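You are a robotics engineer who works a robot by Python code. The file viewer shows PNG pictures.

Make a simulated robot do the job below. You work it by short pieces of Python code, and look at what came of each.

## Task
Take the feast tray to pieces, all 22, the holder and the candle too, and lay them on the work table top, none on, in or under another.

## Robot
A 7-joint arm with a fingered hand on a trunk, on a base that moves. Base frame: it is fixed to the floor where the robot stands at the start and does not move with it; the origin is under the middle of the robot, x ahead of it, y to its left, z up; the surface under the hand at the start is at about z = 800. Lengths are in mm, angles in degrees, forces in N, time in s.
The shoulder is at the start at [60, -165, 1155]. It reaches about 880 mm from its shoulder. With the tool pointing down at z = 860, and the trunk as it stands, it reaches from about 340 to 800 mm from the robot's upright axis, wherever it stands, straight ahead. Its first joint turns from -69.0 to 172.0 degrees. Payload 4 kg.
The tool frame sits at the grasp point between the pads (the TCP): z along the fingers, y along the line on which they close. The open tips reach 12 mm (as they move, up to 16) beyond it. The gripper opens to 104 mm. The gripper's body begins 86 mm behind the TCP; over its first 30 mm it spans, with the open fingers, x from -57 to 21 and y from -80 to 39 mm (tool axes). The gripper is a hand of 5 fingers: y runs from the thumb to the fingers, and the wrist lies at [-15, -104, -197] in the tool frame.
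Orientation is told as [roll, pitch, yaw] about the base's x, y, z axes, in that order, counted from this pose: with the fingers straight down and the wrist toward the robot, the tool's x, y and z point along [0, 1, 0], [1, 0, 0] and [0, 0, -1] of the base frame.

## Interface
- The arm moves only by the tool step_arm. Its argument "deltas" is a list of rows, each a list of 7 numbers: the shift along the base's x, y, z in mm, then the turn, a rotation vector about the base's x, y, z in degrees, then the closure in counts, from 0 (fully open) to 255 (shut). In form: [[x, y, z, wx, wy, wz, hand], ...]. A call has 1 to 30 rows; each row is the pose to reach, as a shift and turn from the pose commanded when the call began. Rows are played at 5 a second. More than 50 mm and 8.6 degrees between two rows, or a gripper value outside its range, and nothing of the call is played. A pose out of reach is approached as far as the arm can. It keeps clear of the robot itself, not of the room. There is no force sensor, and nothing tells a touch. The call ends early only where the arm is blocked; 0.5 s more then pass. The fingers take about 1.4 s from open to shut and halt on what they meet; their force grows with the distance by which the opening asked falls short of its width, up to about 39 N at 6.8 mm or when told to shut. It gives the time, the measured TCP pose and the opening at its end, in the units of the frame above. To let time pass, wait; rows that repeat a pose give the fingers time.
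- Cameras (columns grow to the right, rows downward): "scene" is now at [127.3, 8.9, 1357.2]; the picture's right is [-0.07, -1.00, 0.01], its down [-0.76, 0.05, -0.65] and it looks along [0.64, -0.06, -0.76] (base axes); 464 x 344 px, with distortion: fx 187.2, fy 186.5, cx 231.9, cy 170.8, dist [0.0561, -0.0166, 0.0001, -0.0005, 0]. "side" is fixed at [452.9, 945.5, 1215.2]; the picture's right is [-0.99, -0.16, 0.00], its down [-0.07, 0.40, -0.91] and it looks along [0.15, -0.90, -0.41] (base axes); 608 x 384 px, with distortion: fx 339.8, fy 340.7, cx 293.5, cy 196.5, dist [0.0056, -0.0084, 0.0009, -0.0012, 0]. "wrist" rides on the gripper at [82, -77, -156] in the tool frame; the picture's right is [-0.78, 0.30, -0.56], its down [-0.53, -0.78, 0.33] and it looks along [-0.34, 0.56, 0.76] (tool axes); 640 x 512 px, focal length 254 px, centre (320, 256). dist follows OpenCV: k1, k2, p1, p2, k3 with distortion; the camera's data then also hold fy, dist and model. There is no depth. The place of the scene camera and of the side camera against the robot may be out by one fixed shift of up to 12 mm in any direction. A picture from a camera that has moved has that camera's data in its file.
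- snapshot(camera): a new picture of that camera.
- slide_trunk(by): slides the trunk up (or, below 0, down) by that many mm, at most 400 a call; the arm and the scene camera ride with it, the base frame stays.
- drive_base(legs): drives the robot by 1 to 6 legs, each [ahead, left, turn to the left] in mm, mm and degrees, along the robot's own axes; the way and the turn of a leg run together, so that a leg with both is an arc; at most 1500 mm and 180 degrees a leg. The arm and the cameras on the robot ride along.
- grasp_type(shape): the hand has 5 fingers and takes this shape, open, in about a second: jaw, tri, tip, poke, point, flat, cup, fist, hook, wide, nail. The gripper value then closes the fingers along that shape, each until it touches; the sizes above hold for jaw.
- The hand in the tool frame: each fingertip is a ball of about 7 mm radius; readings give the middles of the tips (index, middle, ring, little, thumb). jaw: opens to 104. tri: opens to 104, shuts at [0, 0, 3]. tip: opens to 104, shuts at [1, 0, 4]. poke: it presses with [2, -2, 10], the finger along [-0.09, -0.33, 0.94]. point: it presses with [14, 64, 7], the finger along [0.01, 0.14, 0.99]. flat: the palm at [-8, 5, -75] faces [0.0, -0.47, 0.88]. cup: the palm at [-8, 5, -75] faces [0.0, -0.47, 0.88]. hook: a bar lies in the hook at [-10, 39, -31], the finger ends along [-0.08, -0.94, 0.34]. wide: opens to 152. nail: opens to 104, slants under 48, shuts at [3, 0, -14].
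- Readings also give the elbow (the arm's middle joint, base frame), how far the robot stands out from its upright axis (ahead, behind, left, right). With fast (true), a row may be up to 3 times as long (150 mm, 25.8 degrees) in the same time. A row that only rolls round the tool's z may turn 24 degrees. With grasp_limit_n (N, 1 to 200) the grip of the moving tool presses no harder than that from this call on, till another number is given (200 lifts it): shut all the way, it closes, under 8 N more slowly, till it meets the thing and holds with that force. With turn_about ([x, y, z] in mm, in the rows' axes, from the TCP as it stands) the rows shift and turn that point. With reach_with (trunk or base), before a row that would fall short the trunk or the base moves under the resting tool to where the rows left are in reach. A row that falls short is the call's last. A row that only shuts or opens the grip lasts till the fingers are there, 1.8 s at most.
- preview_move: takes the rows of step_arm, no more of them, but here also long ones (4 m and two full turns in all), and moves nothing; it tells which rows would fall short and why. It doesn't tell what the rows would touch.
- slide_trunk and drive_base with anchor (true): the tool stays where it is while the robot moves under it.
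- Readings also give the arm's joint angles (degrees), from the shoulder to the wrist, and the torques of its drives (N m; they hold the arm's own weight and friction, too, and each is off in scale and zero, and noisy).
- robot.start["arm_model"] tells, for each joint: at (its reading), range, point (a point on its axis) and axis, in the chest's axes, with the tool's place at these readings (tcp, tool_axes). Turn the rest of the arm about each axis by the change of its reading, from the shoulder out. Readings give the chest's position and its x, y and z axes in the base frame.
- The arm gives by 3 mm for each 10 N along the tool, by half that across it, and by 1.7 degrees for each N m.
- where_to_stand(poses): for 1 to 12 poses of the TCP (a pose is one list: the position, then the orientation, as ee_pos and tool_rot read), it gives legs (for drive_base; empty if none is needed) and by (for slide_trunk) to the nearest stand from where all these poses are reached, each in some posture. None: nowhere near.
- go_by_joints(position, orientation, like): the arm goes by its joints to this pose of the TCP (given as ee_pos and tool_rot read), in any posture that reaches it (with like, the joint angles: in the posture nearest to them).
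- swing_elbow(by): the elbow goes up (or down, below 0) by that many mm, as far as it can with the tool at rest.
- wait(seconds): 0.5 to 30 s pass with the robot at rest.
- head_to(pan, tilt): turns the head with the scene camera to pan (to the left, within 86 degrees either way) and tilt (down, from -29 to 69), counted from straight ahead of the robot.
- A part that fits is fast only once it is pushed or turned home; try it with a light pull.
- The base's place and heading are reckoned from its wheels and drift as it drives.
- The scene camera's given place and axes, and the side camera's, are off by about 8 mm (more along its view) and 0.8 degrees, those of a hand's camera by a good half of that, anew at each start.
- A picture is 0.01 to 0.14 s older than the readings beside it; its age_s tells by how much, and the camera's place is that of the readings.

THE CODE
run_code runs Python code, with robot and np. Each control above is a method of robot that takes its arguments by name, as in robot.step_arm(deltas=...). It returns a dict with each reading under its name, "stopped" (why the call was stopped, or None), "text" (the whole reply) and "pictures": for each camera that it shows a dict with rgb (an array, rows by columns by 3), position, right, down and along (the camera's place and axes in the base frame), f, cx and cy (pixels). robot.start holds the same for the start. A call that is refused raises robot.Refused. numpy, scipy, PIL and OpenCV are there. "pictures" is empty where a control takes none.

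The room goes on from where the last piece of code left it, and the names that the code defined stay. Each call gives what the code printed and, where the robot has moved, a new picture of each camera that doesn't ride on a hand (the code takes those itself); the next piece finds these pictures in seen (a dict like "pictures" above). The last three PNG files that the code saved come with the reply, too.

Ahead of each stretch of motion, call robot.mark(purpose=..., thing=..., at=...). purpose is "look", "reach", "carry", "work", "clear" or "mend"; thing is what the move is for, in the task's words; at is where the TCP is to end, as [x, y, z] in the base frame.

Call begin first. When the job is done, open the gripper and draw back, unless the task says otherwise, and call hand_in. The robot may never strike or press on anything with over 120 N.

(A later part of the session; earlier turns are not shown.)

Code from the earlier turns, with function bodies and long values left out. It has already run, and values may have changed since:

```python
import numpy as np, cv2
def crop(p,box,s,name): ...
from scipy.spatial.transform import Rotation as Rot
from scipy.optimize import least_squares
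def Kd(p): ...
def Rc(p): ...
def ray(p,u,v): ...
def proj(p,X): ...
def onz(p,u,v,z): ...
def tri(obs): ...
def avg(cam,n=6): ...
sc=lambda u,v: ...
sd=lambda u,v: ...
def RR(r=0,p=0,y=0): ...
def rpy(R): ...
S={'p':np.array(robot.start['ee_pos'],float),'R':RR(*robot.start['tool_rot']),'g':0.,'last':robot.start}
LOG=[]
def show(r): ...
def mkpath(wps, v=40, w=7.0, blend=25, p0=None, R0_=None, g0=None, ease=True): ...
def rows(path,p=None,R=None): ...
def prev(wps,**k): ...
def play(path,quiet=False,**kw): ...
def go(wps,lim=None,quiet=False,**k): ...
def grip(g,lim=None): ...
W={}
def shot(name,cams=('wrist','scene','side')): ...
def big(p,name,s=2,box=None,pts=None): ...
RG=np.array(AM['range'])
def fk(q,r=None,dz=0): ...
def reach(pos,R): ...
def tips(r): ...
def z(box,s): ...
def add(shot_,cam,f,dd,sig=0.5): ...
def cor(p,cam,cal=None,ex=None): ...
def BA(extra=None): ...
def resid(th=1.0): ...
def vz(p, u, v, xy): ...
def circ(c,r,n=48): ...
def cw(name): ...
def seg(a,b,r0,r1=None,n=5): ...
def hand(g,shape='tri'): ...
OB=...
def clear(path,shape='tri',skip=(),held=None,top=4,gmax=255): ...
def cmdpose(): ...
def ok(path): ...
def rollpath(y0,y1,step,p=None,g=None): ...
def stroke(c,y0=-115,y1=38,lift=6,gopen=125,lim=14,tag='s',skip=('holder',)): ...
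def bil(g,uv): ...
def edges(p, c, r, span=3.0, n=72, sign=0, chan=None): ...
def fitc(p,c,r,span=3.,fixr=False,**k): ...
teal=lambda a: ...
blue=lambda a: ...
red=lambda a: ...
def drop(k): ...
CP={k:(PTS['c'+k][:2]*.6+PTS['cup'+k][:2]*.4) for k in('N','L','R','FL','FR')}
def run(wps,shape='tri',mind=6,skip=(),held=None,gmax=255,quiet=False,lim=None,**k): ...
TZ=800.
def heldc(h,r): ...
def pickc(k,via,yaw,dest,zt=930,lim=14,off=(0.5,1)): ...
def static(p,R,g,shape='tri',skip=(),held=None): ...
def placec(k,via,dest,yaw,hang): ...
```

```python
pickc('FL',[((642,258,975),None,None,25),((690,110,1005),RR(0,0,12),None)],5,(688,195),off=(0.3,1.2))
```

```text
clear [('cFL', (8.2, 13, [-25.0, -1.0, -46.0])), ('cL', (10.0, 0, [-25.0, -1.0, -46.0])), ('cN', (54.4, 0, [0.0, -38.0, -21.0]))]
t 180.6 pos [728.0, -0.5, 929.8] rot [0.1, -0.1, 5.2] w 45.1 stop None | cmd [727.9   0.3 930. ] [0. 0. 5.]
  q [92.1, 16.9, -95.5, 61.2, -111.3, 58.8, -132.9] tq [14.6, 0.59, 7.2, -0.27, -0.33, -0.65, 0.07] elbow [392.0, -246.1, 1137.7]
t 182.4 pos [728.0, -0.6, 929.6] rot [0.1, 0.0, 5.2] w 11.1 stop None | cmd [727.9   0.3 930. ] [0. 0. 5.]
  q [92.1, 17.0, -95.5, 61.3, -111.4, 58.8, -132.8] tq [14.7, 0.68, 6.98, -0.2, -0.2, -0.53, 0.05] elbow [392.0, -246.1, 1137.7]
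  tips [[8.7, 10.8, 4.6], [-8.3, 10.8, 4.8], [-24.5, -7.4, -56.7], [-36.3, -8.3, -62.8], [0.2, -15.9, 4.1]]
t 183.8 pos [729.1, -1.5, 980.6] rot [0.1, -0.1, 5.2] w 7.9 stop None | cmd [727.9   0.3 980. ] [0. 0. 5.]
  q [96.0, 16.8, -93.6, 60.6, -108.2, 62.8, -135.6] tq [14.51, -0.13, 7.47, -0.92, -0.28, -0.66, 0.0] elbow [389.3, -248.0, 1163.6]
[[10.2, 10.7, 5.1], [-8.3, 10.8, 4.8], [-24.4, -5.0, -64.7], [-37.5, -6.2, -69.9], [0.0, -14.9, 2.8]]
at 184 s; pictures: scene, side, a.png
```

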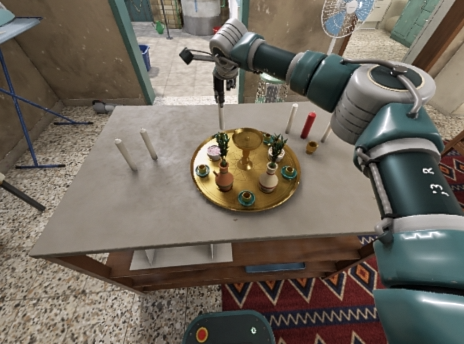

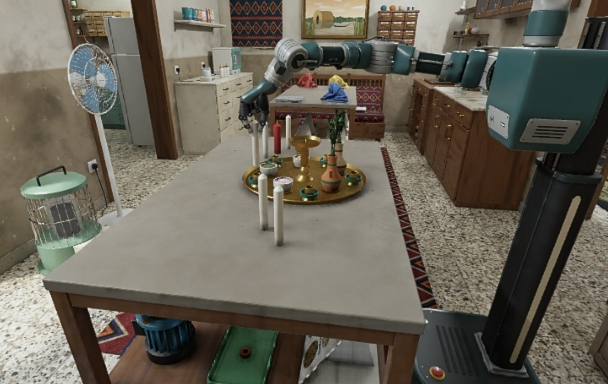

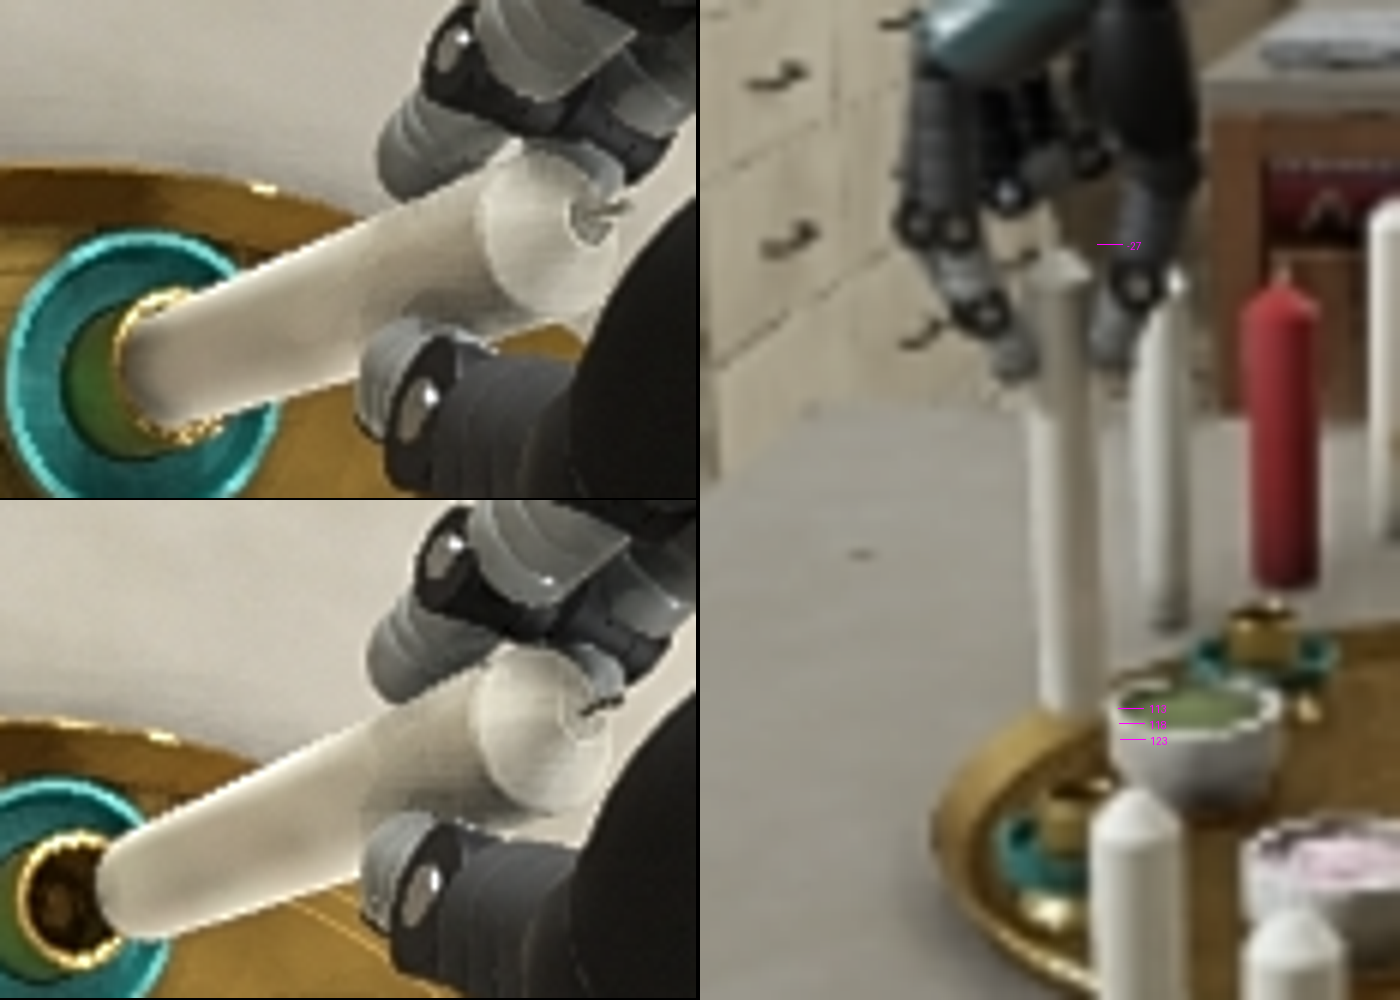

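```python
placec('FL',[((692,185,972),RR(0,0,17),None)],(688,195),18,113.5)
```

```text
clear [('postFL', (28.0, 0, [0.0, 0.0, 104.0])), ('cupFL', (39.4, 1, [0.0, 0.0, 104.0])), ('tray', (47.3, 2, [0.0, 0.0, 104.0]))]
t 186.1 pos [688.2, 192.5, 913.9] rot [0.0, -0.1, 18.2] w 8.6 stop None | cmd [688. 195. 912.] [ 0.  0. 18.]
  q [90.1, -6.0, -95.3, 47.3, -109.9, 56.7, -136.9] tq [12.56, 0.11, 4.81, -0.78, -0.13, -0.52, 0.01] elbow [399.4, -110.8, 1124.0]
at 188 s; pictures: scene, side, b.png
```

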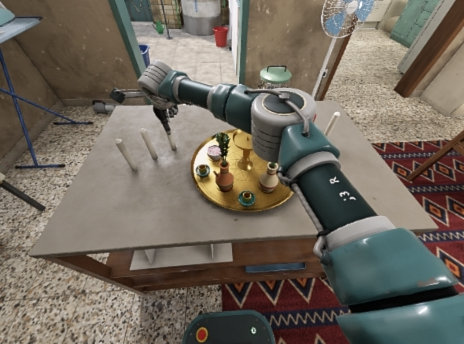

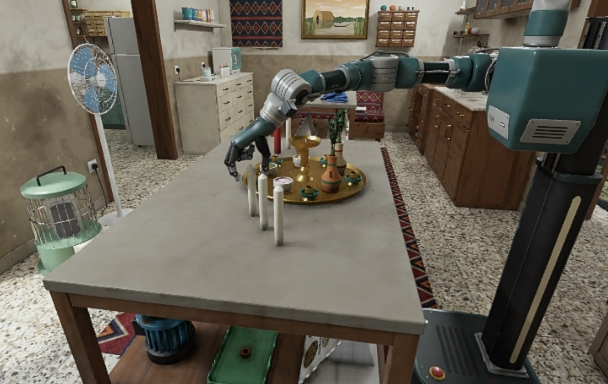

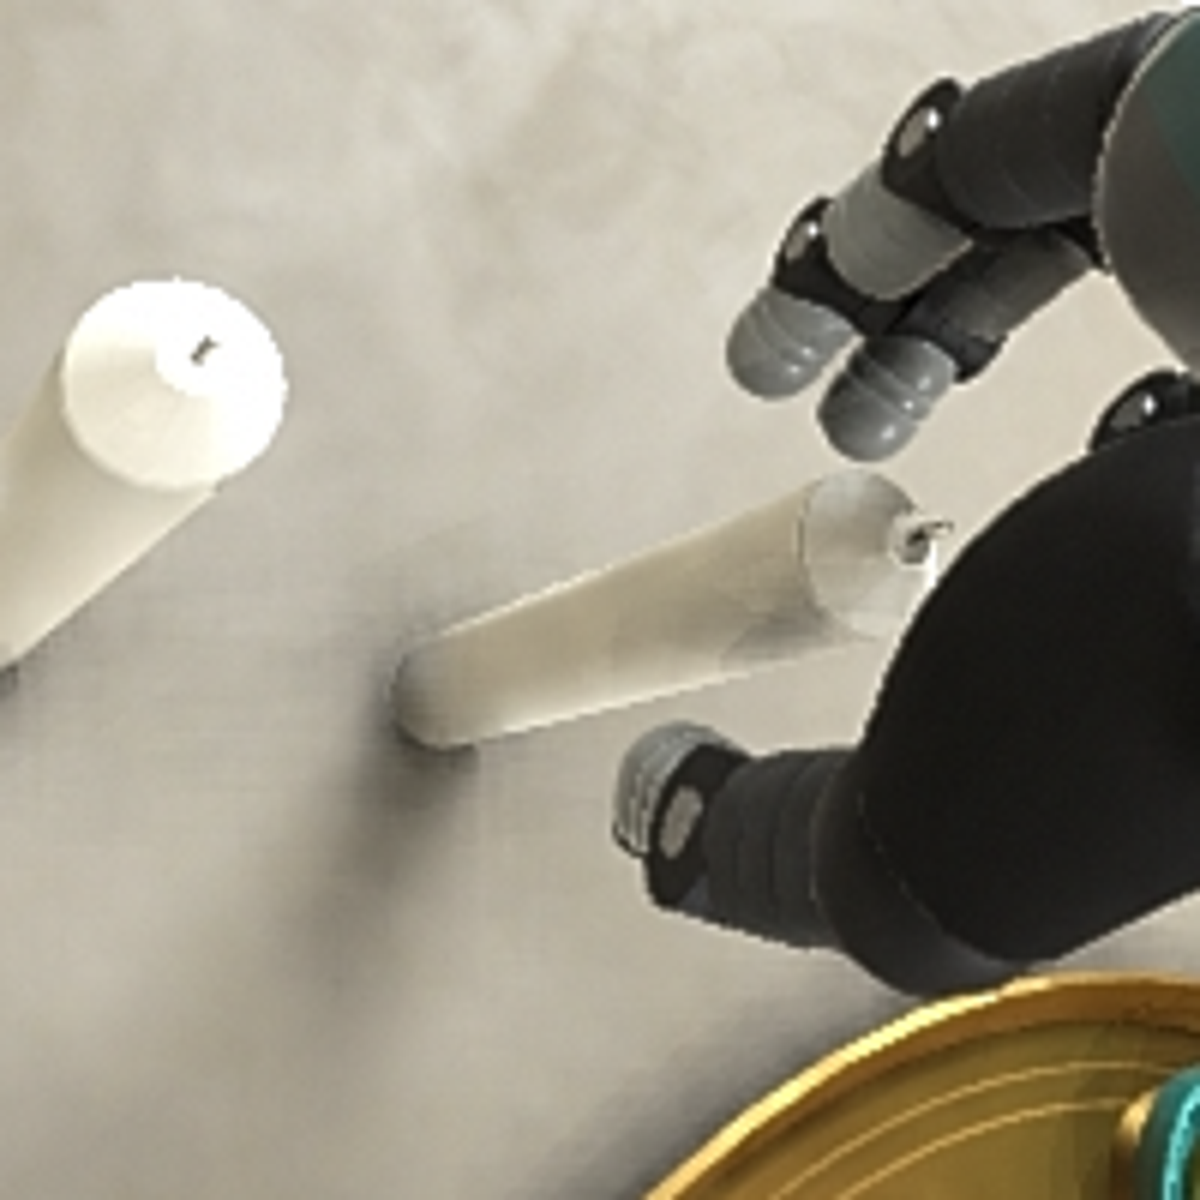

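```python
for k,c in {'cN':(592,316),'cL':(641.5,254),'cFL':(688,191)}.items(): OB[k]=(*c,TZ,947,11)
robot.mark(purpose='reach',thing='dish',at=[592,-77,928])
r=run([((688,195,975),None,None,25),((640,50,1030),RR(0,0,5),None),((596,-77,1030),RR(0,0,-5),None)],mind=4)
r=robot.grasp_type(shape='wide');S['g']=0;S['last']=r;print(r['fingertips'],r['width'])
r=run([((592,-77,975),None,42)],shape='wide',v=25);print(r['fingertips'])
d=shot('dish0');big(d['wrist'],'a.png',4,(150,180,420,450));big(avg('side',3),'b.png',10,(260,80,360,180))
p=cw('dish0');print(fitc(p,(591,-82,934),51.5,2.5,sign=0,n=120))
```

```text
clear [('cFL', (8.1, 0, [-25.0, -1.0, -46.0])), ('cL', (49.6, 1, [0.0, -38.0, -21.0])), ('sprigO', (52.1, 9, [0.0, -38.0, -21.0]))]
t 191.0 pos [597.0, -77.4, 1030.2] rot [0.2, -0.2, -4.9] w 44.2 stop None | cmd [ 596.  -77. 1030.] [ 0.  0. -5.]
  q [102.8, 39.3, -92.2, 99.7, -112.5, 78.7, -112.1] tq [11.49, -1.33, 8.37, -1.11, -0.46, -0.35, 0.02] elbow [328.1, -366.4, 1192.0]
[[5.2, 80.9, -13.5], [-11.3, 82.2, -12.7], [-28.5, 74.1, -11.0], [-46.9, 69.5, -27.6], [-0.7, -82.2, -12.7]] 149.5
clear [('dish', (32.7, 3, [0.0, -70.0, 3.0])), ('sprigO', (36.1, 1, [0.0, -87.0, -21.0])), ('sprigW', (46.4, 3, [0.0, -67.0, -57.0]))]
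t 193.3 pos [593.5, -77.8, 975.5] rot [0.2, -0.1, -4.9] w 128.7 stop None | cmd [592. -77. 975.] [ 0.  0. -5.]
  q [97.9, 40.1, -94.9, 102.4, -118.2, 75.2, -107.9] tq [12.29, 0.07, 8.72, -0.61, -0.56, -0.37, 0.01] elbow [332.1, -368.7, 1169.7]
[[5.8, 70.9, -4.3], [-10.8, 71.3, -4.2], [-27.6, 71.1, -6.9], [-43.9, 64.7, -25.3], [0.1, -71.2, -5.9]]
(array([591.1, -83.4, 934. ]), np.float64(50.94819034691358), 53)
at 193 s; pictures: scene, side, a.png, b.png
```

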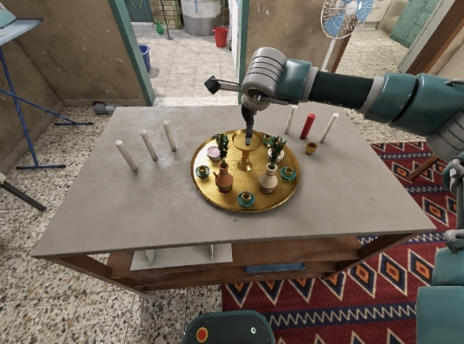

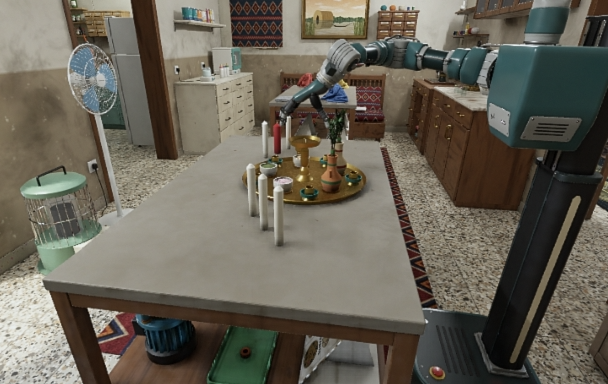

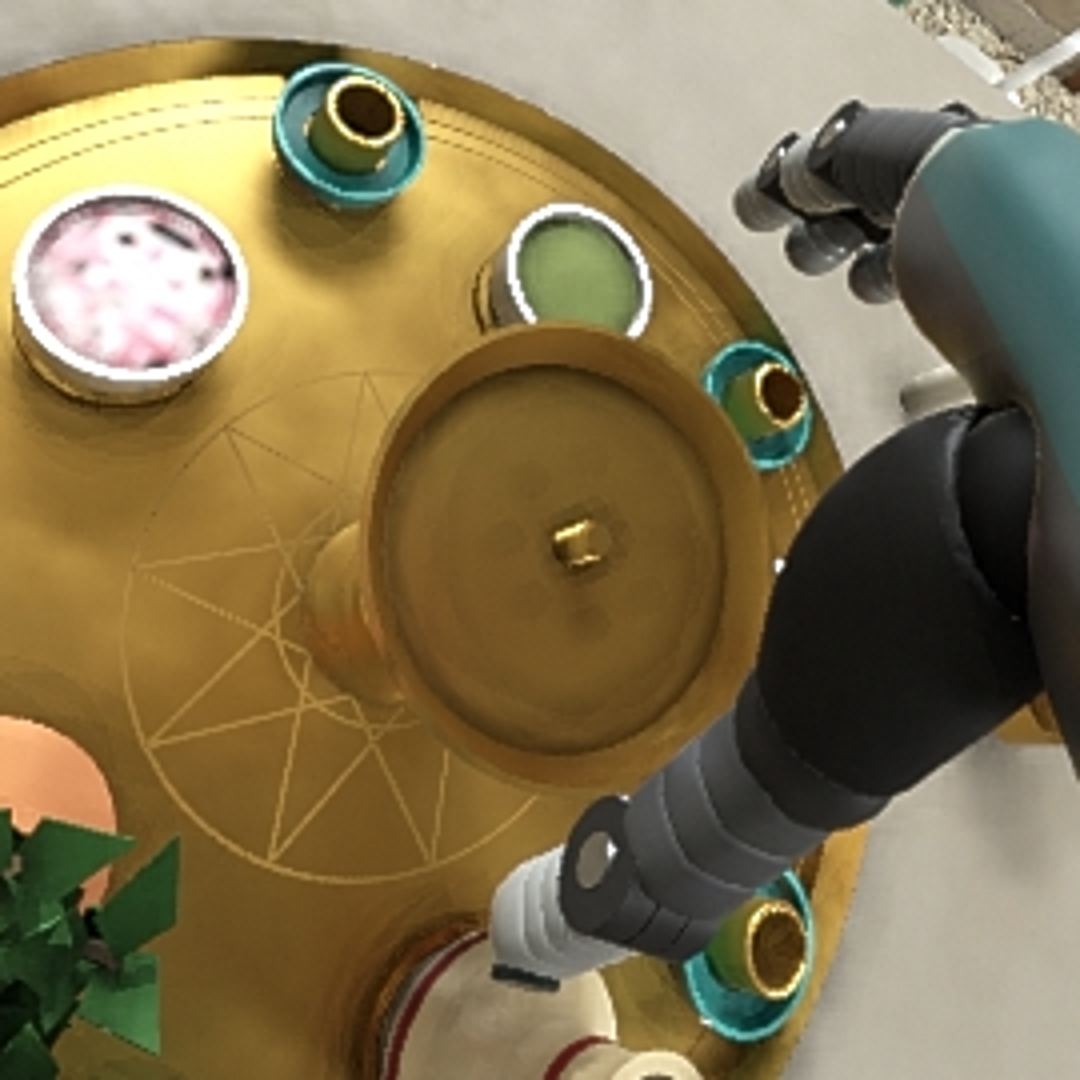

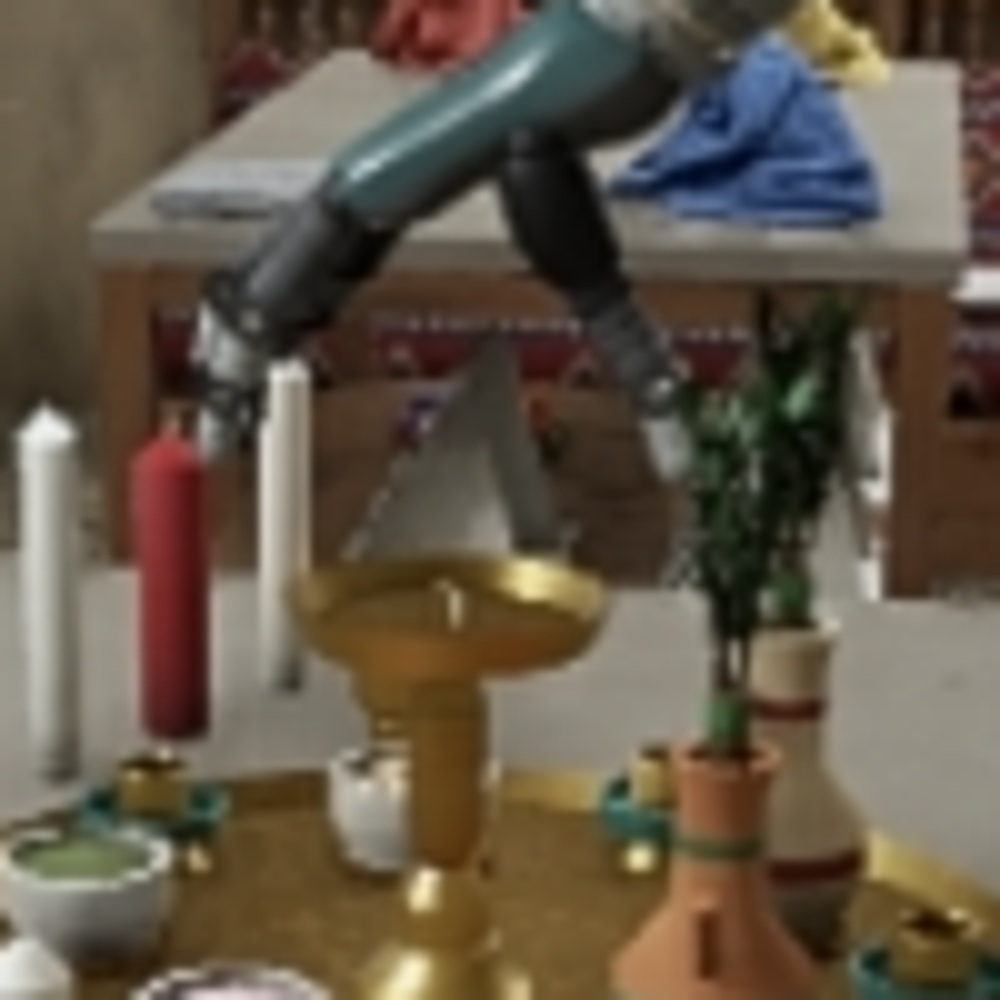

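```python
r=run([((591.2,-77.2,929.5),None,50)],shape='wide',v=22,skip=('dish',))
r=grip(255,lim=12);shot('dish1')
robot.mark(purpose='carry',thing='dish',at=[520,-385,809])
r=go([(S['p']+[0,0,18],None,None,8),(S['p']+[0,0,40],None,None,20)]);print(r['fingertips'])
d=shot('dish2');big(d['wrist'],'a.png',4,(150,180,420,450));big(avg('side',3),'b.png',10,(260,80,360,200));big(W['dish1']['wrist'],'c.png',4,(150,180,420,450))
```

```text
clear [('sprigO', (36.9, 0, [0.0, -67.0, -57.0])), ('sprigW', (37.6, 3, [-15.0, -65.0, -155.0])), ('stem', (49.7, 3, [0.0, -68.0, 3.0]))]
t 194.8 pos [591.7, -79.0, 928.2] rot [0.2, -0.2, -4.9] w 124.2 stop None | cmd [591.2 -77.2 929.5] [ 0.  0. -5.]
  q [93.7, 40.2, -97.0, 103.0, -123.3, 72.1, -105.1] tq [11.47, -0.6, 8.47, -0.51, -0.57, -0.43, 0.03] elbow [331.9, -368.9, 1146.9]
t 196.7 pos [592.6, -78.8, 931.3] rot [0.2, -0.1, -4.9] w 97.9 stop None | cmd [591.2 -77.2 929.5] [ 0.  0. -5.]
  q [93.8, 40.2, -97.0, 102.9, -123.1, 72.1, -105.2] tq [11.06, -0.18, 7.14, -0.32, -0.23, -0.25, 0.0] elbow [332.1, -370.9, 1150.0]
  tips [[6.5, 56.9, 3.3], [-10.6, 54.6, 3.7], [-27.6, 51.4, -0.1], [-43.4, 48.7, -15.3], [0.3, -56.8, 1.5]]
t 198.1 pos [592.3, -79.4, 969.7] rot [0.1, -0.2, -4.9] w 93.9 stop None | cmd [591.2 -77.2 969.5] [ 0.  0. -5.]
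  q [98.2, 40.3, -96.1, 102.8, -118.5, 74.4, -107.2] tq [12.34, -0.79, 8.92, -0.82, -0.65, -0.43, 0.01] elbow [329.7, -369.1, 1170.8]
[[5.8, 55.5, 2.5], [-10.6, 54.6, 3.7], [-27.6, 51.4, -0.1], [-43.4, 48.7, -15.3], [0.3, -56.8, 1.5]]
at 198 s; pictures: scene, side, a.png, b.png, c.png
```

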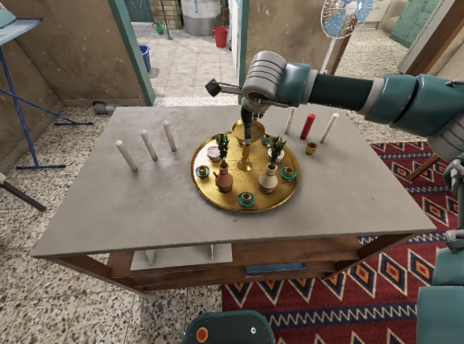

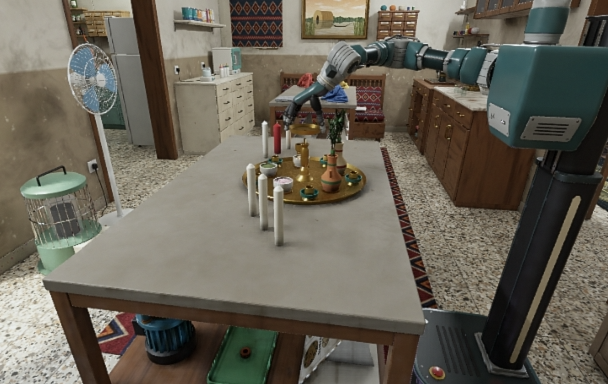

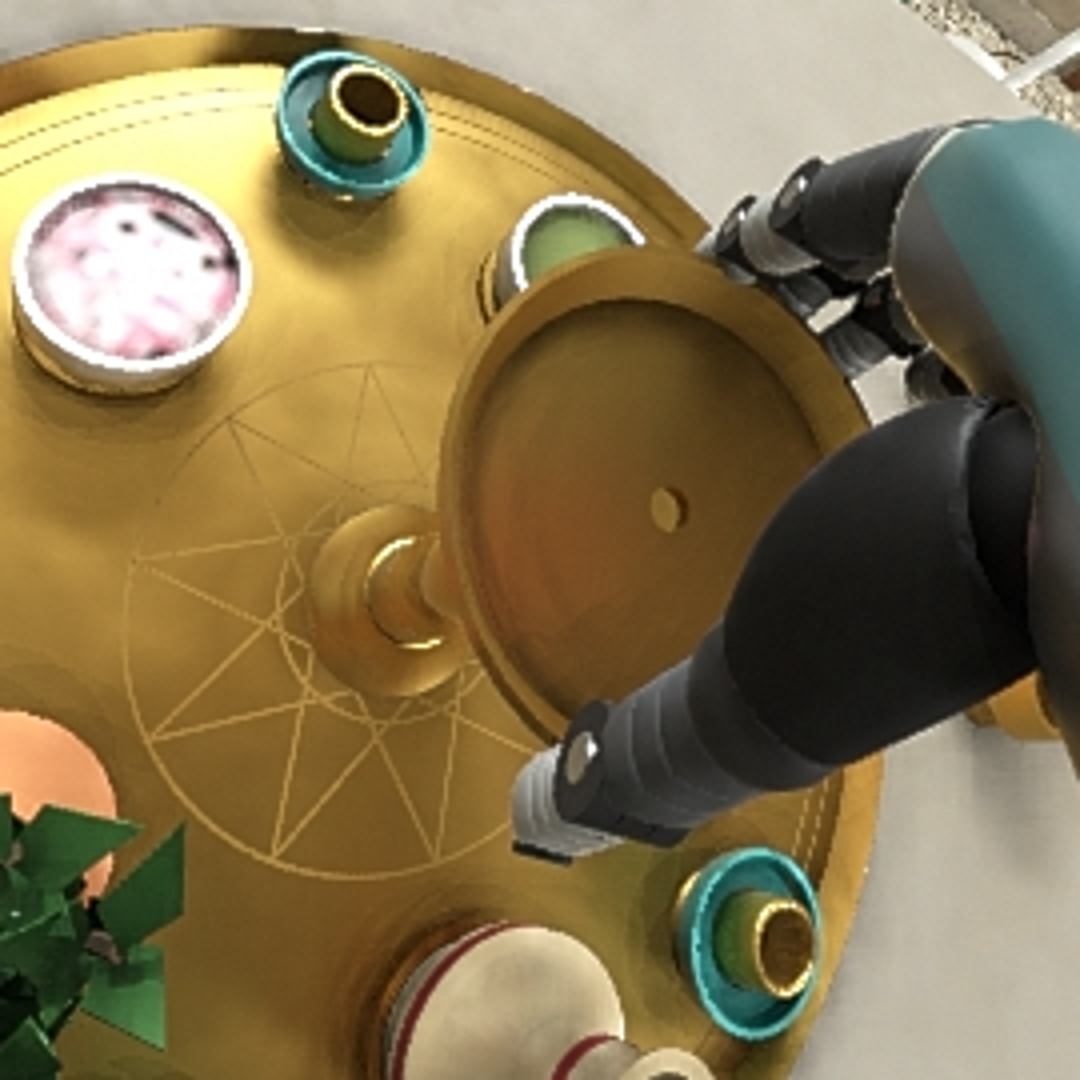

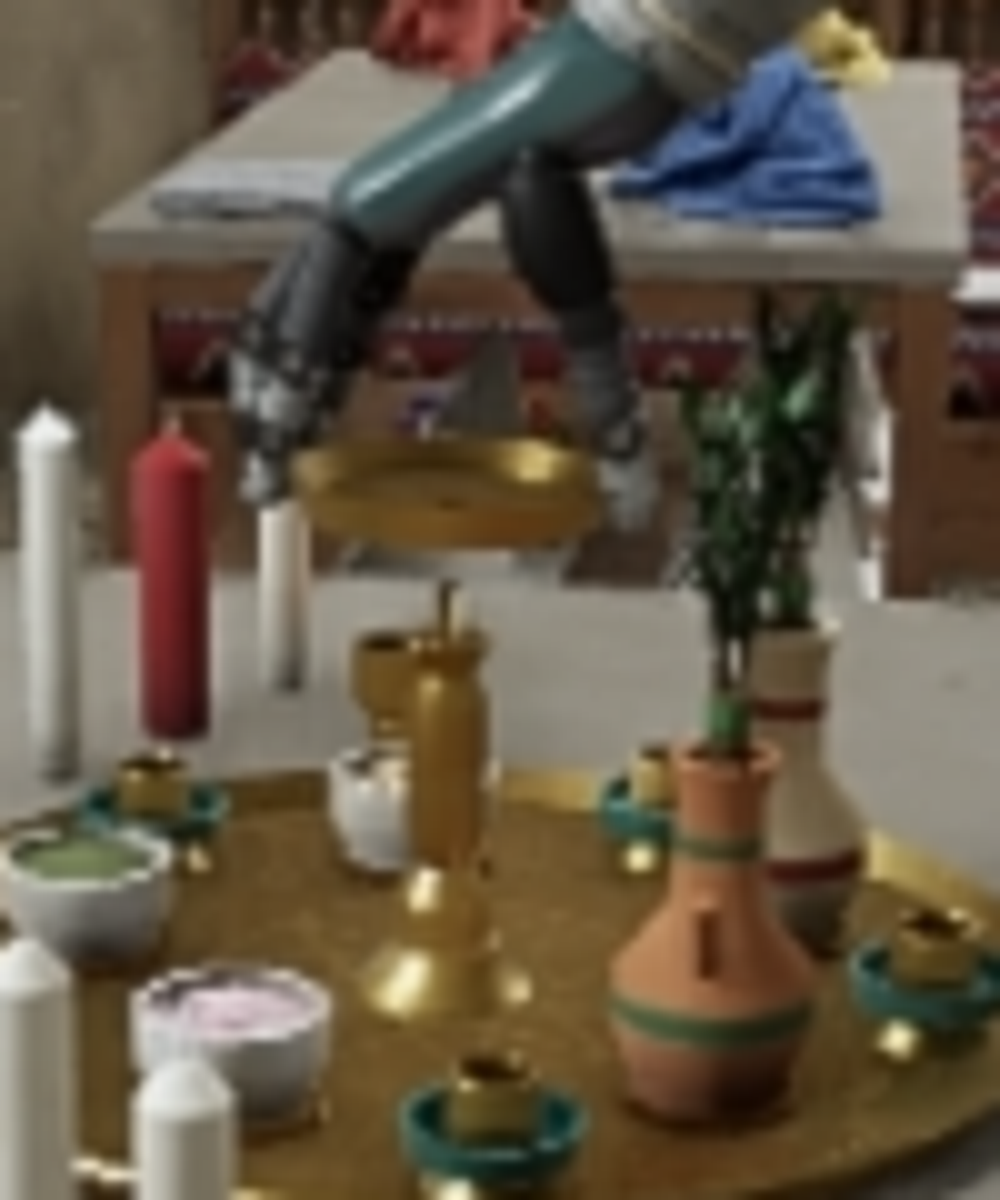

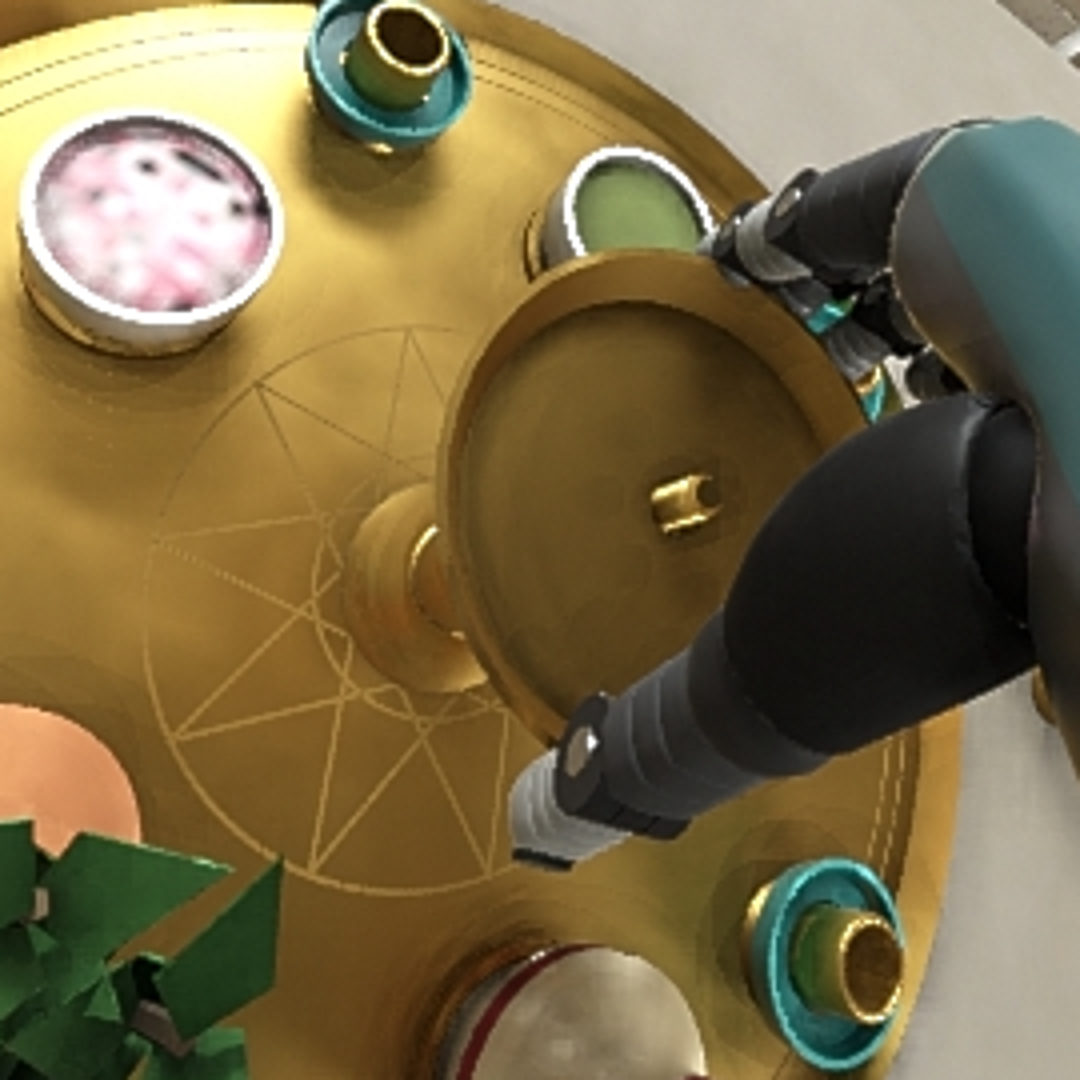

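```python
drop('dish');OB['stem']=(591.5,-82,TZ,922,13.5);OB['stemf']=(591.5,-82,TZ,820,27)
disc=[(-5+44*np.cos(a),44*np.sin(a),2,8) for a in np.linspace(0,2*np.pi,12,endpoint=False)]
robot.mark(purpose='carry',thing='dish',at=[450,-515,811])
r=run([((615,-170,985),RR(0,0,-10),None),((590,-300,975),RR(0,0,-18),None),((460,-505,890),RR(0,0,-33),None),((452,-515,835),RR(0,0,-35),None),((452,-515,811),None,None,8)],shape='wide',held=disc,gmax=92,skip=('table',))
robot.mark(purpose='clear',thing='dish',at=[452,-515,880])
r=play([(S['p'],S['R'],50)])
d=shot('dish3');big(d['wrist'],'a.png',2);OB['dish']=(449,-520,TZ,815,52)
```

```text
clear [('sprigW', (24.3, 2, [0.0, -65.0, -21.0])), ('stud', (28.6, 1, [33.0, -22.0, 2.0])), ('stem', (42.0, 1, [33.0, -22.0, 2.0]))]
t 202.1 pos [451.3, -515.9, 812.4] rot [-0.2, 0.1, -34.8] w 97.9 stop None | cmd [ 452. -515.  811.] [  0.   0. -35.]
  q [80.3, 90.5, -103.4, 99.4, -129.5, 45.6, -115.1] tq [5.19, 2.17, 7.82, -0.21, -0.36, -0.56, 0.07] elbow [75.0, -505.9, 1125.7]
t 204.1 pos [452.6, -515.8, 811.5] rot [-0.2, 0.0, -34.8] w 117.6 stop None | cmd [ 452. -515.  811.] [  0.   0. -35.]
  q [80.1, 90.5, -103.5, 99.3, -129.8, 45.3, -114.9] tq [5.04, 2.88, 7.95, -0.28, -0.4, -0.53, 0.0] elbow [75.0, -505.9, 1125.7]
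at 204 s; pictures: scene, side, a.png
```

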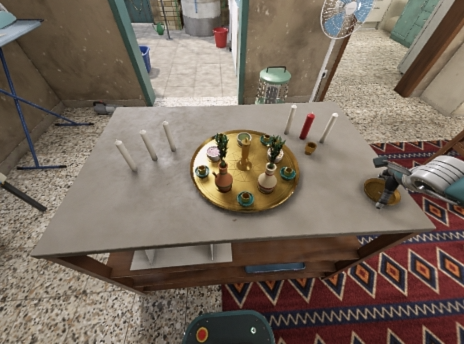

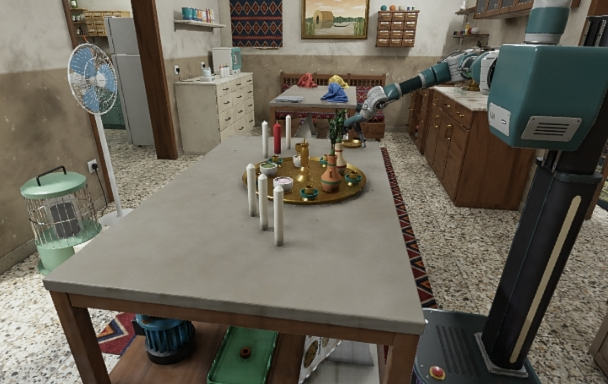

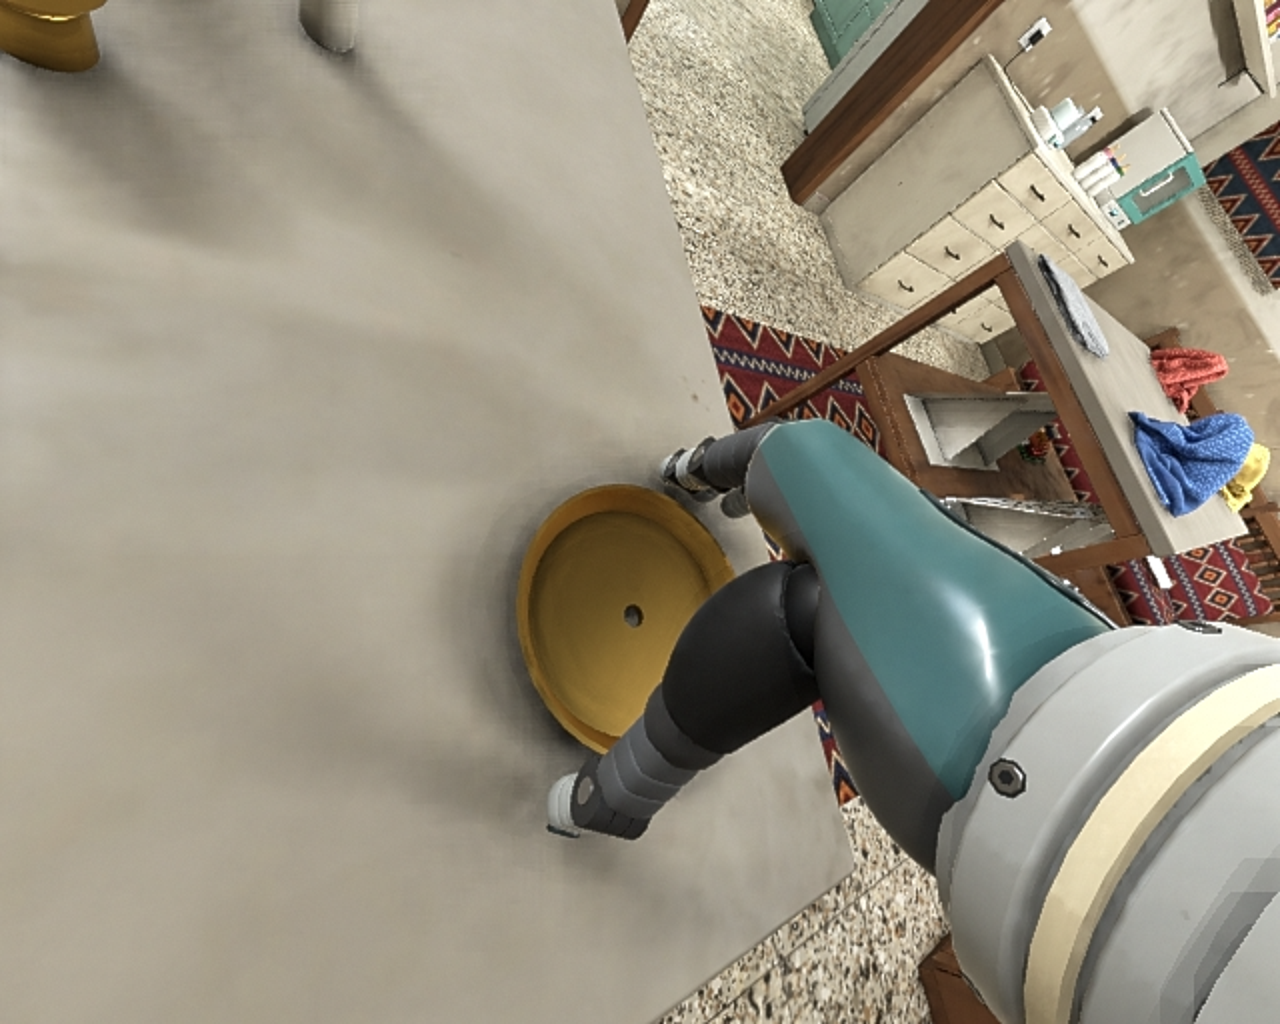

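```python
p=cw('dish3');print([onz(p,u/2,v/2,800) for u,v in [(618,0),(700,305),(855,868),(660,1022)]]);print(fitc(p,(449,-520,813),51.5,5,n=120))
bW=tri([(cw('hold0'),*z((230,400),7)(400,425)),(cw('hold4'),*z((0,0),2)(748,541)),(cw('hold6'),*z((0,0),2)(408,962))]);print('bandW',bW)
bO=tri([(cw('hold4'),*z((300,360),7)(540,358)),(cw('hold6'),*z((50,120),5)(426,728)),(cor(W['dish2']['side'],'side'),*z((260,80),10)(729,712))]);print('bandO',bO)
for th in (50,60,70):
  for yw in (-40,-20,0,20):
    Rg=RR(th,0,yw);P_=np.array([487,-146,924.])
    path=mkpath([(S['p']+[0,0,70],None,None),(P_-Rg[:,2]*90,Rg,None),(P_,Rg,None),(P_+[0,0,120],Rg,None)],v=48,w=8.4)
    t=robot.preview_move(deltas=rows(path[:30]))['text'].split('\n')[0]
    print(th,yw,t[:110],static(P_,Rg,150,'tip',skip=('sprigWs',)))
```

```text
[array([ 895.8, -609.7,  800. ]), array([ 624.4, -608.9,  800. ]), array([ 328.8, -610.4,  800. ]), array([ 325.8, -501.3,  800. ])]
(array([ 449.9, -517.8,  813. ]), np.float64(51.50778655289406), 63)
bandW (array([ 488. , -146.3,  918.9]), array([1.2, 0.4, 1.4]))
bandO (array([499.8,  -4.4, 922.7]), array([1.2, 0.4, 1.2]))
50 -40 would fall short: row 9 (row 9: joint 4 at its end (1 is at the shoulder); short by 28.0 mm and 4.0 degrees; a clear [('jugWn', (7.3, 0, [0.0, -28.0, 3.0])), ('sprigW', (8.5, 0, [0.0, -37.0, -21.0]))]
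50 -20 every row is in reach clear [('jugWn', (7.6, 0, [0.0, -28.0, 3.0])), ('sprigW', (8.2, 0, [0.0, -37.0, -21.0]))]
50 0 every row is in reach clear [('sprigW', (7.9, 0, [0.0, -37.0, -21.0])), ('jugWn', (8.0, 0, [0.0, -28.0, 3.0]))]
50 20 every row is in reach clear [('sprigW', (7.6, 0, [0.0, -37.0, -21.0])), ('jugWn', (8.5, 0, [0.0, -28.0, 3.0]))]
60 -40 would fall short: row 10, 11, 12, 13, 14, 15 (row 10: joint 4, 5 at its end (1 is at the shoulder); short by 2 clear [('jugWn', (7.5, 0, [0.0, -28.0, 3.0])), ('sprigW', (10.0, 0, [3.0, 38.0, -14.0]))]
60 -20 every row is in reach clear [('jugWn', (7.9, 0, [0.0, -28.0, 3.0])), ('sprigW', (10.2, 0, [3.0, 38.0, -14.0]))]
60 0 every row is in reach clear [('jugWn', (8.3, 0, [0.0, -28.0, 3.0])), ('sprigW', (10.0, 0, [0.0, -37.0, -21.0]))]
60 20 every row is in reach clear [('jugWn', (8.7, 0, [0.0, -28.0, 3.0])), ('sprigW', (9.7, 0, [0.0, -37.0, -21.0]))]
70 -40 would fall short: row 11, 12, 13, 14, 15, 16 (row 11: joint 3, 5 at its end (1 is at the shoulder); short by 3 clear [('jugWn', (7.8, 0, [0.0, -28.0, 3.0])), ('sprigW', (11.4, 0, [3.0, 33.0, -5.0]))]
70 -20 would fall short: row 15, 16 (row 15: joint 3, 7 at its end (1 is at the shoulder); short by 44.0 mm and 0.0 d clear [('jugWn', (8.2, 0, [0.0, -28.0, 3.0])), ('sprigW', (11.6, 0, [3.0, 33.0, -5.0]))]
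70 0 every row is in reach clear [('jugWn', (8.6, 0, [0.0, -28.0, 3.0])), ('sprigW', (11.7, 0, [3.0, 33.0, -5.0]))]
70 20 every row is in reach clear [('jugWn', (9.0, 0, [0.0, -28.0, 3.0])), ('sprigW', (11.9, 0, [3.0, 33.0, -5.0]))]
at 204 s; pictures: scene, side
```

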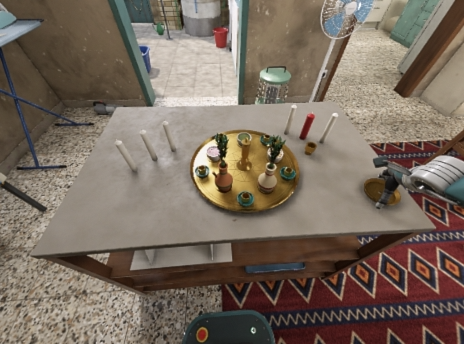

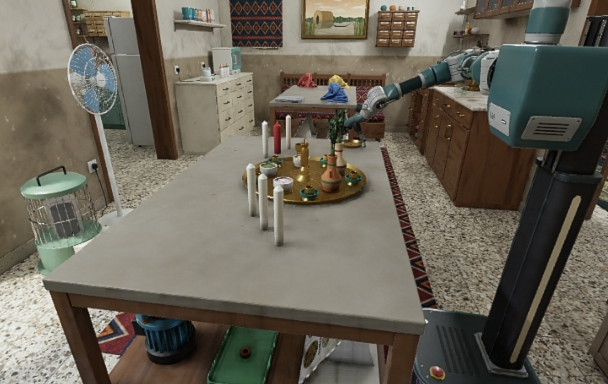

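```python
Rg=RR(60,0,0);PW=np.array([488,-146.3,924.])
for yw in (0,-20):
    path=mkpath([(S['p']+[0,0,70],None,None),(PW-Rg[:,2]*90,Rg,None),(PW,Rg,None),(PW+[0,0,120],Rg,None),((400,-330,950),RR(-20,0,yw),None),((385,-340,813),RR(-30,0,yw),None)],v=48,w=8.4)
    pp=[path[i] for i in np.linspace(0,len(path)-1,30).round().astype(int)]
    print(yw,robot.preview_move(deltas=rows(pp))['text'].split('\n')[0])
r=go([((452,-515,875),None,None)],v=30,quiet=True)
robot.mark(purpose='reach',thing='myrtle sprig in the white jug',at=list(PW))
r=robot.grasp_type(shape='tip');S['g']=0;S['last']=r;print(r['fingertips'],r['width'])
r=run([((470,-340,965),RR(40,0,-10),110),(PW-Rg[:,2]*90,Rg,150),(PW-Rg[:,2]*45,Rg,None,25)],shape='tip');print(r['fingertips'])
d=shot('sW0');big(d['wrist'],'a.png',4,(150,150,420,420),tips(r));big(avg('side',3),'b.png',10,(300,80,400,200))
```

```text
0 would fall short: row 22, 23, 24, 25, 26, 27 (row 22: joint 2, 5 at its end (1 is at the shoulder); short by 17.0 mm and 6.0 degrees; another posture of the arm reaches the last pose; with reach_with the robot looks for a place from which the rows are in reach)
-20 would fall short: row 21, 22, 23, 24, 25, 26, 27, 28, 29, 30 (row 21: joint 2, 5 at its end (1 is at the shoulder); short by 17.0 mm and 7.0 degrees; another posture of the arm reaches the last pose; with reach_with the robot looks for a place from which the rows are in reach)
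[[-0.4, 57.8, 2.3], [-9.1, -2.9, -44.1], [-26.1, -6.6, -50.3], [-37.6, -9.4, -55.4], [-0.2, -59.5, 3.1]] 97.9
Traceback (most recent call last):
  File "code53", line 10, in <module>
    r=run([((470,-340,965),RR(40,0,-10),110),(PW-Rg[:,2]*90,Rg,150),(PW-Rg[:,2]*45,Rg,None,25)],shape='tip');print(r['fingertips'])
  File "code33", line 5, in run
    path=ok(mkpath(wps,**k));c=clear(path,shape,skip=skip,held=held,gmax=gmax,top=3)
  File "code21", line 6, in ok
    if not t.startswith('every'): raise RuntimeError(t)
                                  ^^^^^^^^^^^^^^^^^^^^^
RuntimeError: would fall short: row 11, 12, 13 (row 11: joint 3, 7 at its end (1 is at the shoulder); short by 30.0 mm and 4.0 degrees; another posture of the arm reaches the last pose; with reach_with the robot looks for a place from which the rows are in reach)
at 206 s; pictures: scene, side
```

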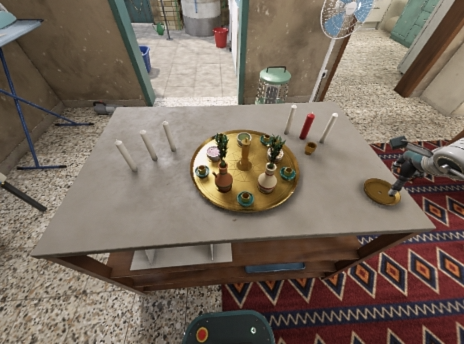

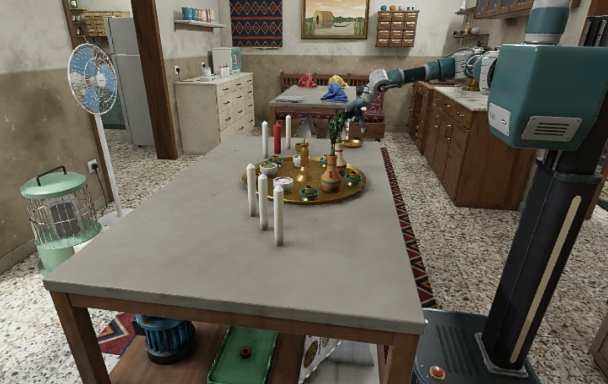

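```python
def fk2(q,r,par):
    p,R,J=fk(np.array(q)+par[3:10],r);return p+R@par[:3]+par[10:13],R,J
LL=[l for l in LOG if 'joint angles' in l][::2]
def rs(par):
    o=[]
    for l in LL:
        p,R,J=fk2(l['joint angles'],l,par);o+=list(p-l['ee_pos'])+list(3*np.degrees(Rot.from_matrix(R@RR(*l['tool_rot']).T).as_rotvec()))
    return np.r_[o,par*.05]
PAR=least_squares(rs,np.zeros(13)).x;print(PAR,np.sqrt(np.mean(rs(PAR)**2)))
def ik(p,R,q0,swq=None):
    def e(q):
        a,b,J=fk2(q,S['last'],PAR)
        o=np.r_[a-p,3*np.degrees(Rot.from_matrix(b@R.T).as_rotvec())]
        return np.r_[o,(q[2]-swq)] if swq is not None else np.r_[o,0.01*(q-q0)]
    s=least_squares(e,np.array(q0,float));return s.x,np.abs(s.fun[:6]).max()
def fam(p,R,lab=''):
    print(lab,p,rpy(R))
    for q3 in (-140,-120,-100,-80,-60,-40):
        q,e=ik(np.array(p,float),R,[90,60,q3,100,-110,50,-120],q3)
        if q[5]<0: q[4]+=180;q[5]*=-1;q[6]+=180
        q=(q+180)%360-180
        J=fk2(q,S['last'],PAR)[2]
        print('   ',q.round(),'marg',np.minimum(q-RG[:,0],RG[:,1]-q).min().round(),'elbow',J[3].round(),'e',round(e,1))
print(S['last']['joint angles'])
for th,yw in [(60,0),(45,0),(45,-25),(45,25)]: fam(PW,RR(th,0,yw))
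fam((385,-340,813),RR(-35,0,0));fam((385,-340,813),RR(-45,0,20))
```

```text
[  0.1   0.   -7.7   0.5  -0.3  -0.1  -0.3  -0.3   0.1  -0.2 -12.5  11.5  -3.1] 1.1250376318381416
[83.5, 93.8, -95.9, 102.7, -123.0, 54.2, -123.1]
 [ 488.  -146.3  924. ] [60.  0.  0.]
    [ 113.   74. -140.  114.   16.   10.  135.] marg 7.0 elbow [ 163. -492. 1158.] e 0.0
    [  96.   78. -120.  114.  -20.   10.  168.] marg 4.0 elbow [ 151. -497. 1131.] e 0.0
    [  79.   79. -100.  114.  -40.   12. -174.] marg -2.0 elbow [ 143. -498. 1111.] e 0.0
    [  61.   79.  -80.  114.  -53.   15. -163.] marg 9.0 elbow [ 136. -498. 1092.] e 0.0
    [  43.   78.  -60.  114.  -62.   18. -155.] marg 17.0 elbow [ 129. -496. 1071.] e 0.0
    [  26.   74.  -40.  114.  -72.   23. -149.] marg 23.0 elbow [ 121. -491. 1042.] e 0.0
 [ 488.  -146.3  924. ] [45.  0.  0.]
    [ 120.   73. -140.  119.  -91.   12. -122.] marg 7.0 elbow [ 166. -489. 1174.] e 0.0
    [ 103.   77. -120.  119.  -94.   18. -123.] marg 25.0 elbow [ 157. -495. 1143.] e 0.0
    [  85.   78. -100.  119.  -95.   22. -124.] marg 25.0 elbow [ 150. -497. 1120.] e 0.0
    [  67.   78.  -80.  119.  -96.   26. -125.] marg 25.0 elbow [ 145. -496. 1099.] e 0.0
    [  49.   77.  -60.  119.  -98.   31. -126.] marg 25.0 elbow [ 140. -495. 1075.] e 0.0
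    [  33.   73.  -40.  119.  -99.   37. -128.] marg 25.0 elbow [ 135. -489. 1043.] e 0.0
 [ 488.  -146.3  924. ] [ 45.   0. -25.]
    [ 118.   71. -140.  132. -161.   37.  -38.] marg 3.0 elbow [ 175. -486. 1176.] e 0.0
    [ 101.   76. -120.  132. -155.   40.  -49.] marg 9.0 elbow [ 163. -493. 1141.] e 0.0
    [  83.   77. -100.  132. -152.   42.  -56.] marg 12.0 elbow [ 155. -495. 1116.] e 0.0
    [  65.   77.  -80.  132. -150.   44.  -61.] marg 12.0 elbow [ 149. -495. 1093.] e 0.0
    [  47.   76.  -60.  132. -147.   46.  -67.] marg 12.0 elbow [ 142. -493. 1067.] e 0.0
    [  29.   71.  -40.  132. -145.   50.  -75.] marg 12.0 elbow [ 134. -485. 1031.] e 0.0
 [ 488.  -146.3  924. ] [45.  0. 25.]
    [ 117.   64. -140.  102.  -15.   32.  153.] marg 7.0 elbow [ 212. -467. 1192.] e 0.0
    [ 102.   69. -120.  102.  -33.   35.  166.] marg 6.0 elbow [ 200. -478. 1152.] e 0.0
    [  87.   71. -100.  102.  -44.   39.  174.] marg -2.0 elbow [ 192. -482. 1120.] e 0.0
    [  70.   71.  -80.  102.  -52.   44. -180.] marg -8.0 elbow [ 186. -482. 1090.] e 0.0
    [  54.   69.  -60.  102.  -60.   49. -175.] marg -3.0 elbow [ 181. -478. 1057.] e 0.0
    [  40.   64.  -40.  102.  -69.   56. -171.] marg 1.0 elbow [ 177. -466. 1016.] e 0.0
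 (385, -340, 813) [-35.   0.   0.]
    [ 103.   77. -140.  135. -165.   79. -112.] marg -1.0 elbow [ 151. -497. 1136.] e 0.0
    [  85.   80. -120.  135. -166.   81. -117.] marg -2.0 elbow [ 135. -500. 1114.] e 0.0
    [  66.   81. -100.  135. -167.   81. -120.] marg -3.0 elbow [ 125. -501. 1098.] e 0.0
    [  47.   81.  -80.  135. -167.   82. -123.] marg -3.0 elbow [ 116. -501. 1084.] e 0.0
    [  29.   80.  -60.  135. -168.   83. -126.] marg -4.0 elbow [ 106. -500. 1068.] e 0.0
    [  11.   77.  -40.  135. -169.   84. -131.] marg -5.0 elbow [  92. -496. 1045.] e 0.0
 (385, -340, 813) [-45.   0.  20.]
    [  97.   85. -140.  137.  176.   70. -128.] marg -12.0 elbow [ 108. -505. 1121.] e 0.0
    [  78.   86. -120.  137.  176.   70. -130.] marg -12.0 elbow [  99. -506. 1112.] e 0.0
    [  59.   86. -100.  137.  176.   70. -132.] marg -12.0 elbow [  94. -506. 1106.] e 0.0
    [  39.   86.  -80.  137.  176.   70. -133.] marg -12.0 elbow [  89. -506. 1100.] e 0.0
    [  20.   86.  -60.  137.  176.   69. -135.] marg -12.0 elbow [  84. -506. 1094.] e 0.0
    [   1.   85.  -40.  137.  176.   69. -137.] marg -12.0 elbow [  76. -505. 1084.] e 0.0
at 206 s; pictures: none, as the robot has not moved
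```

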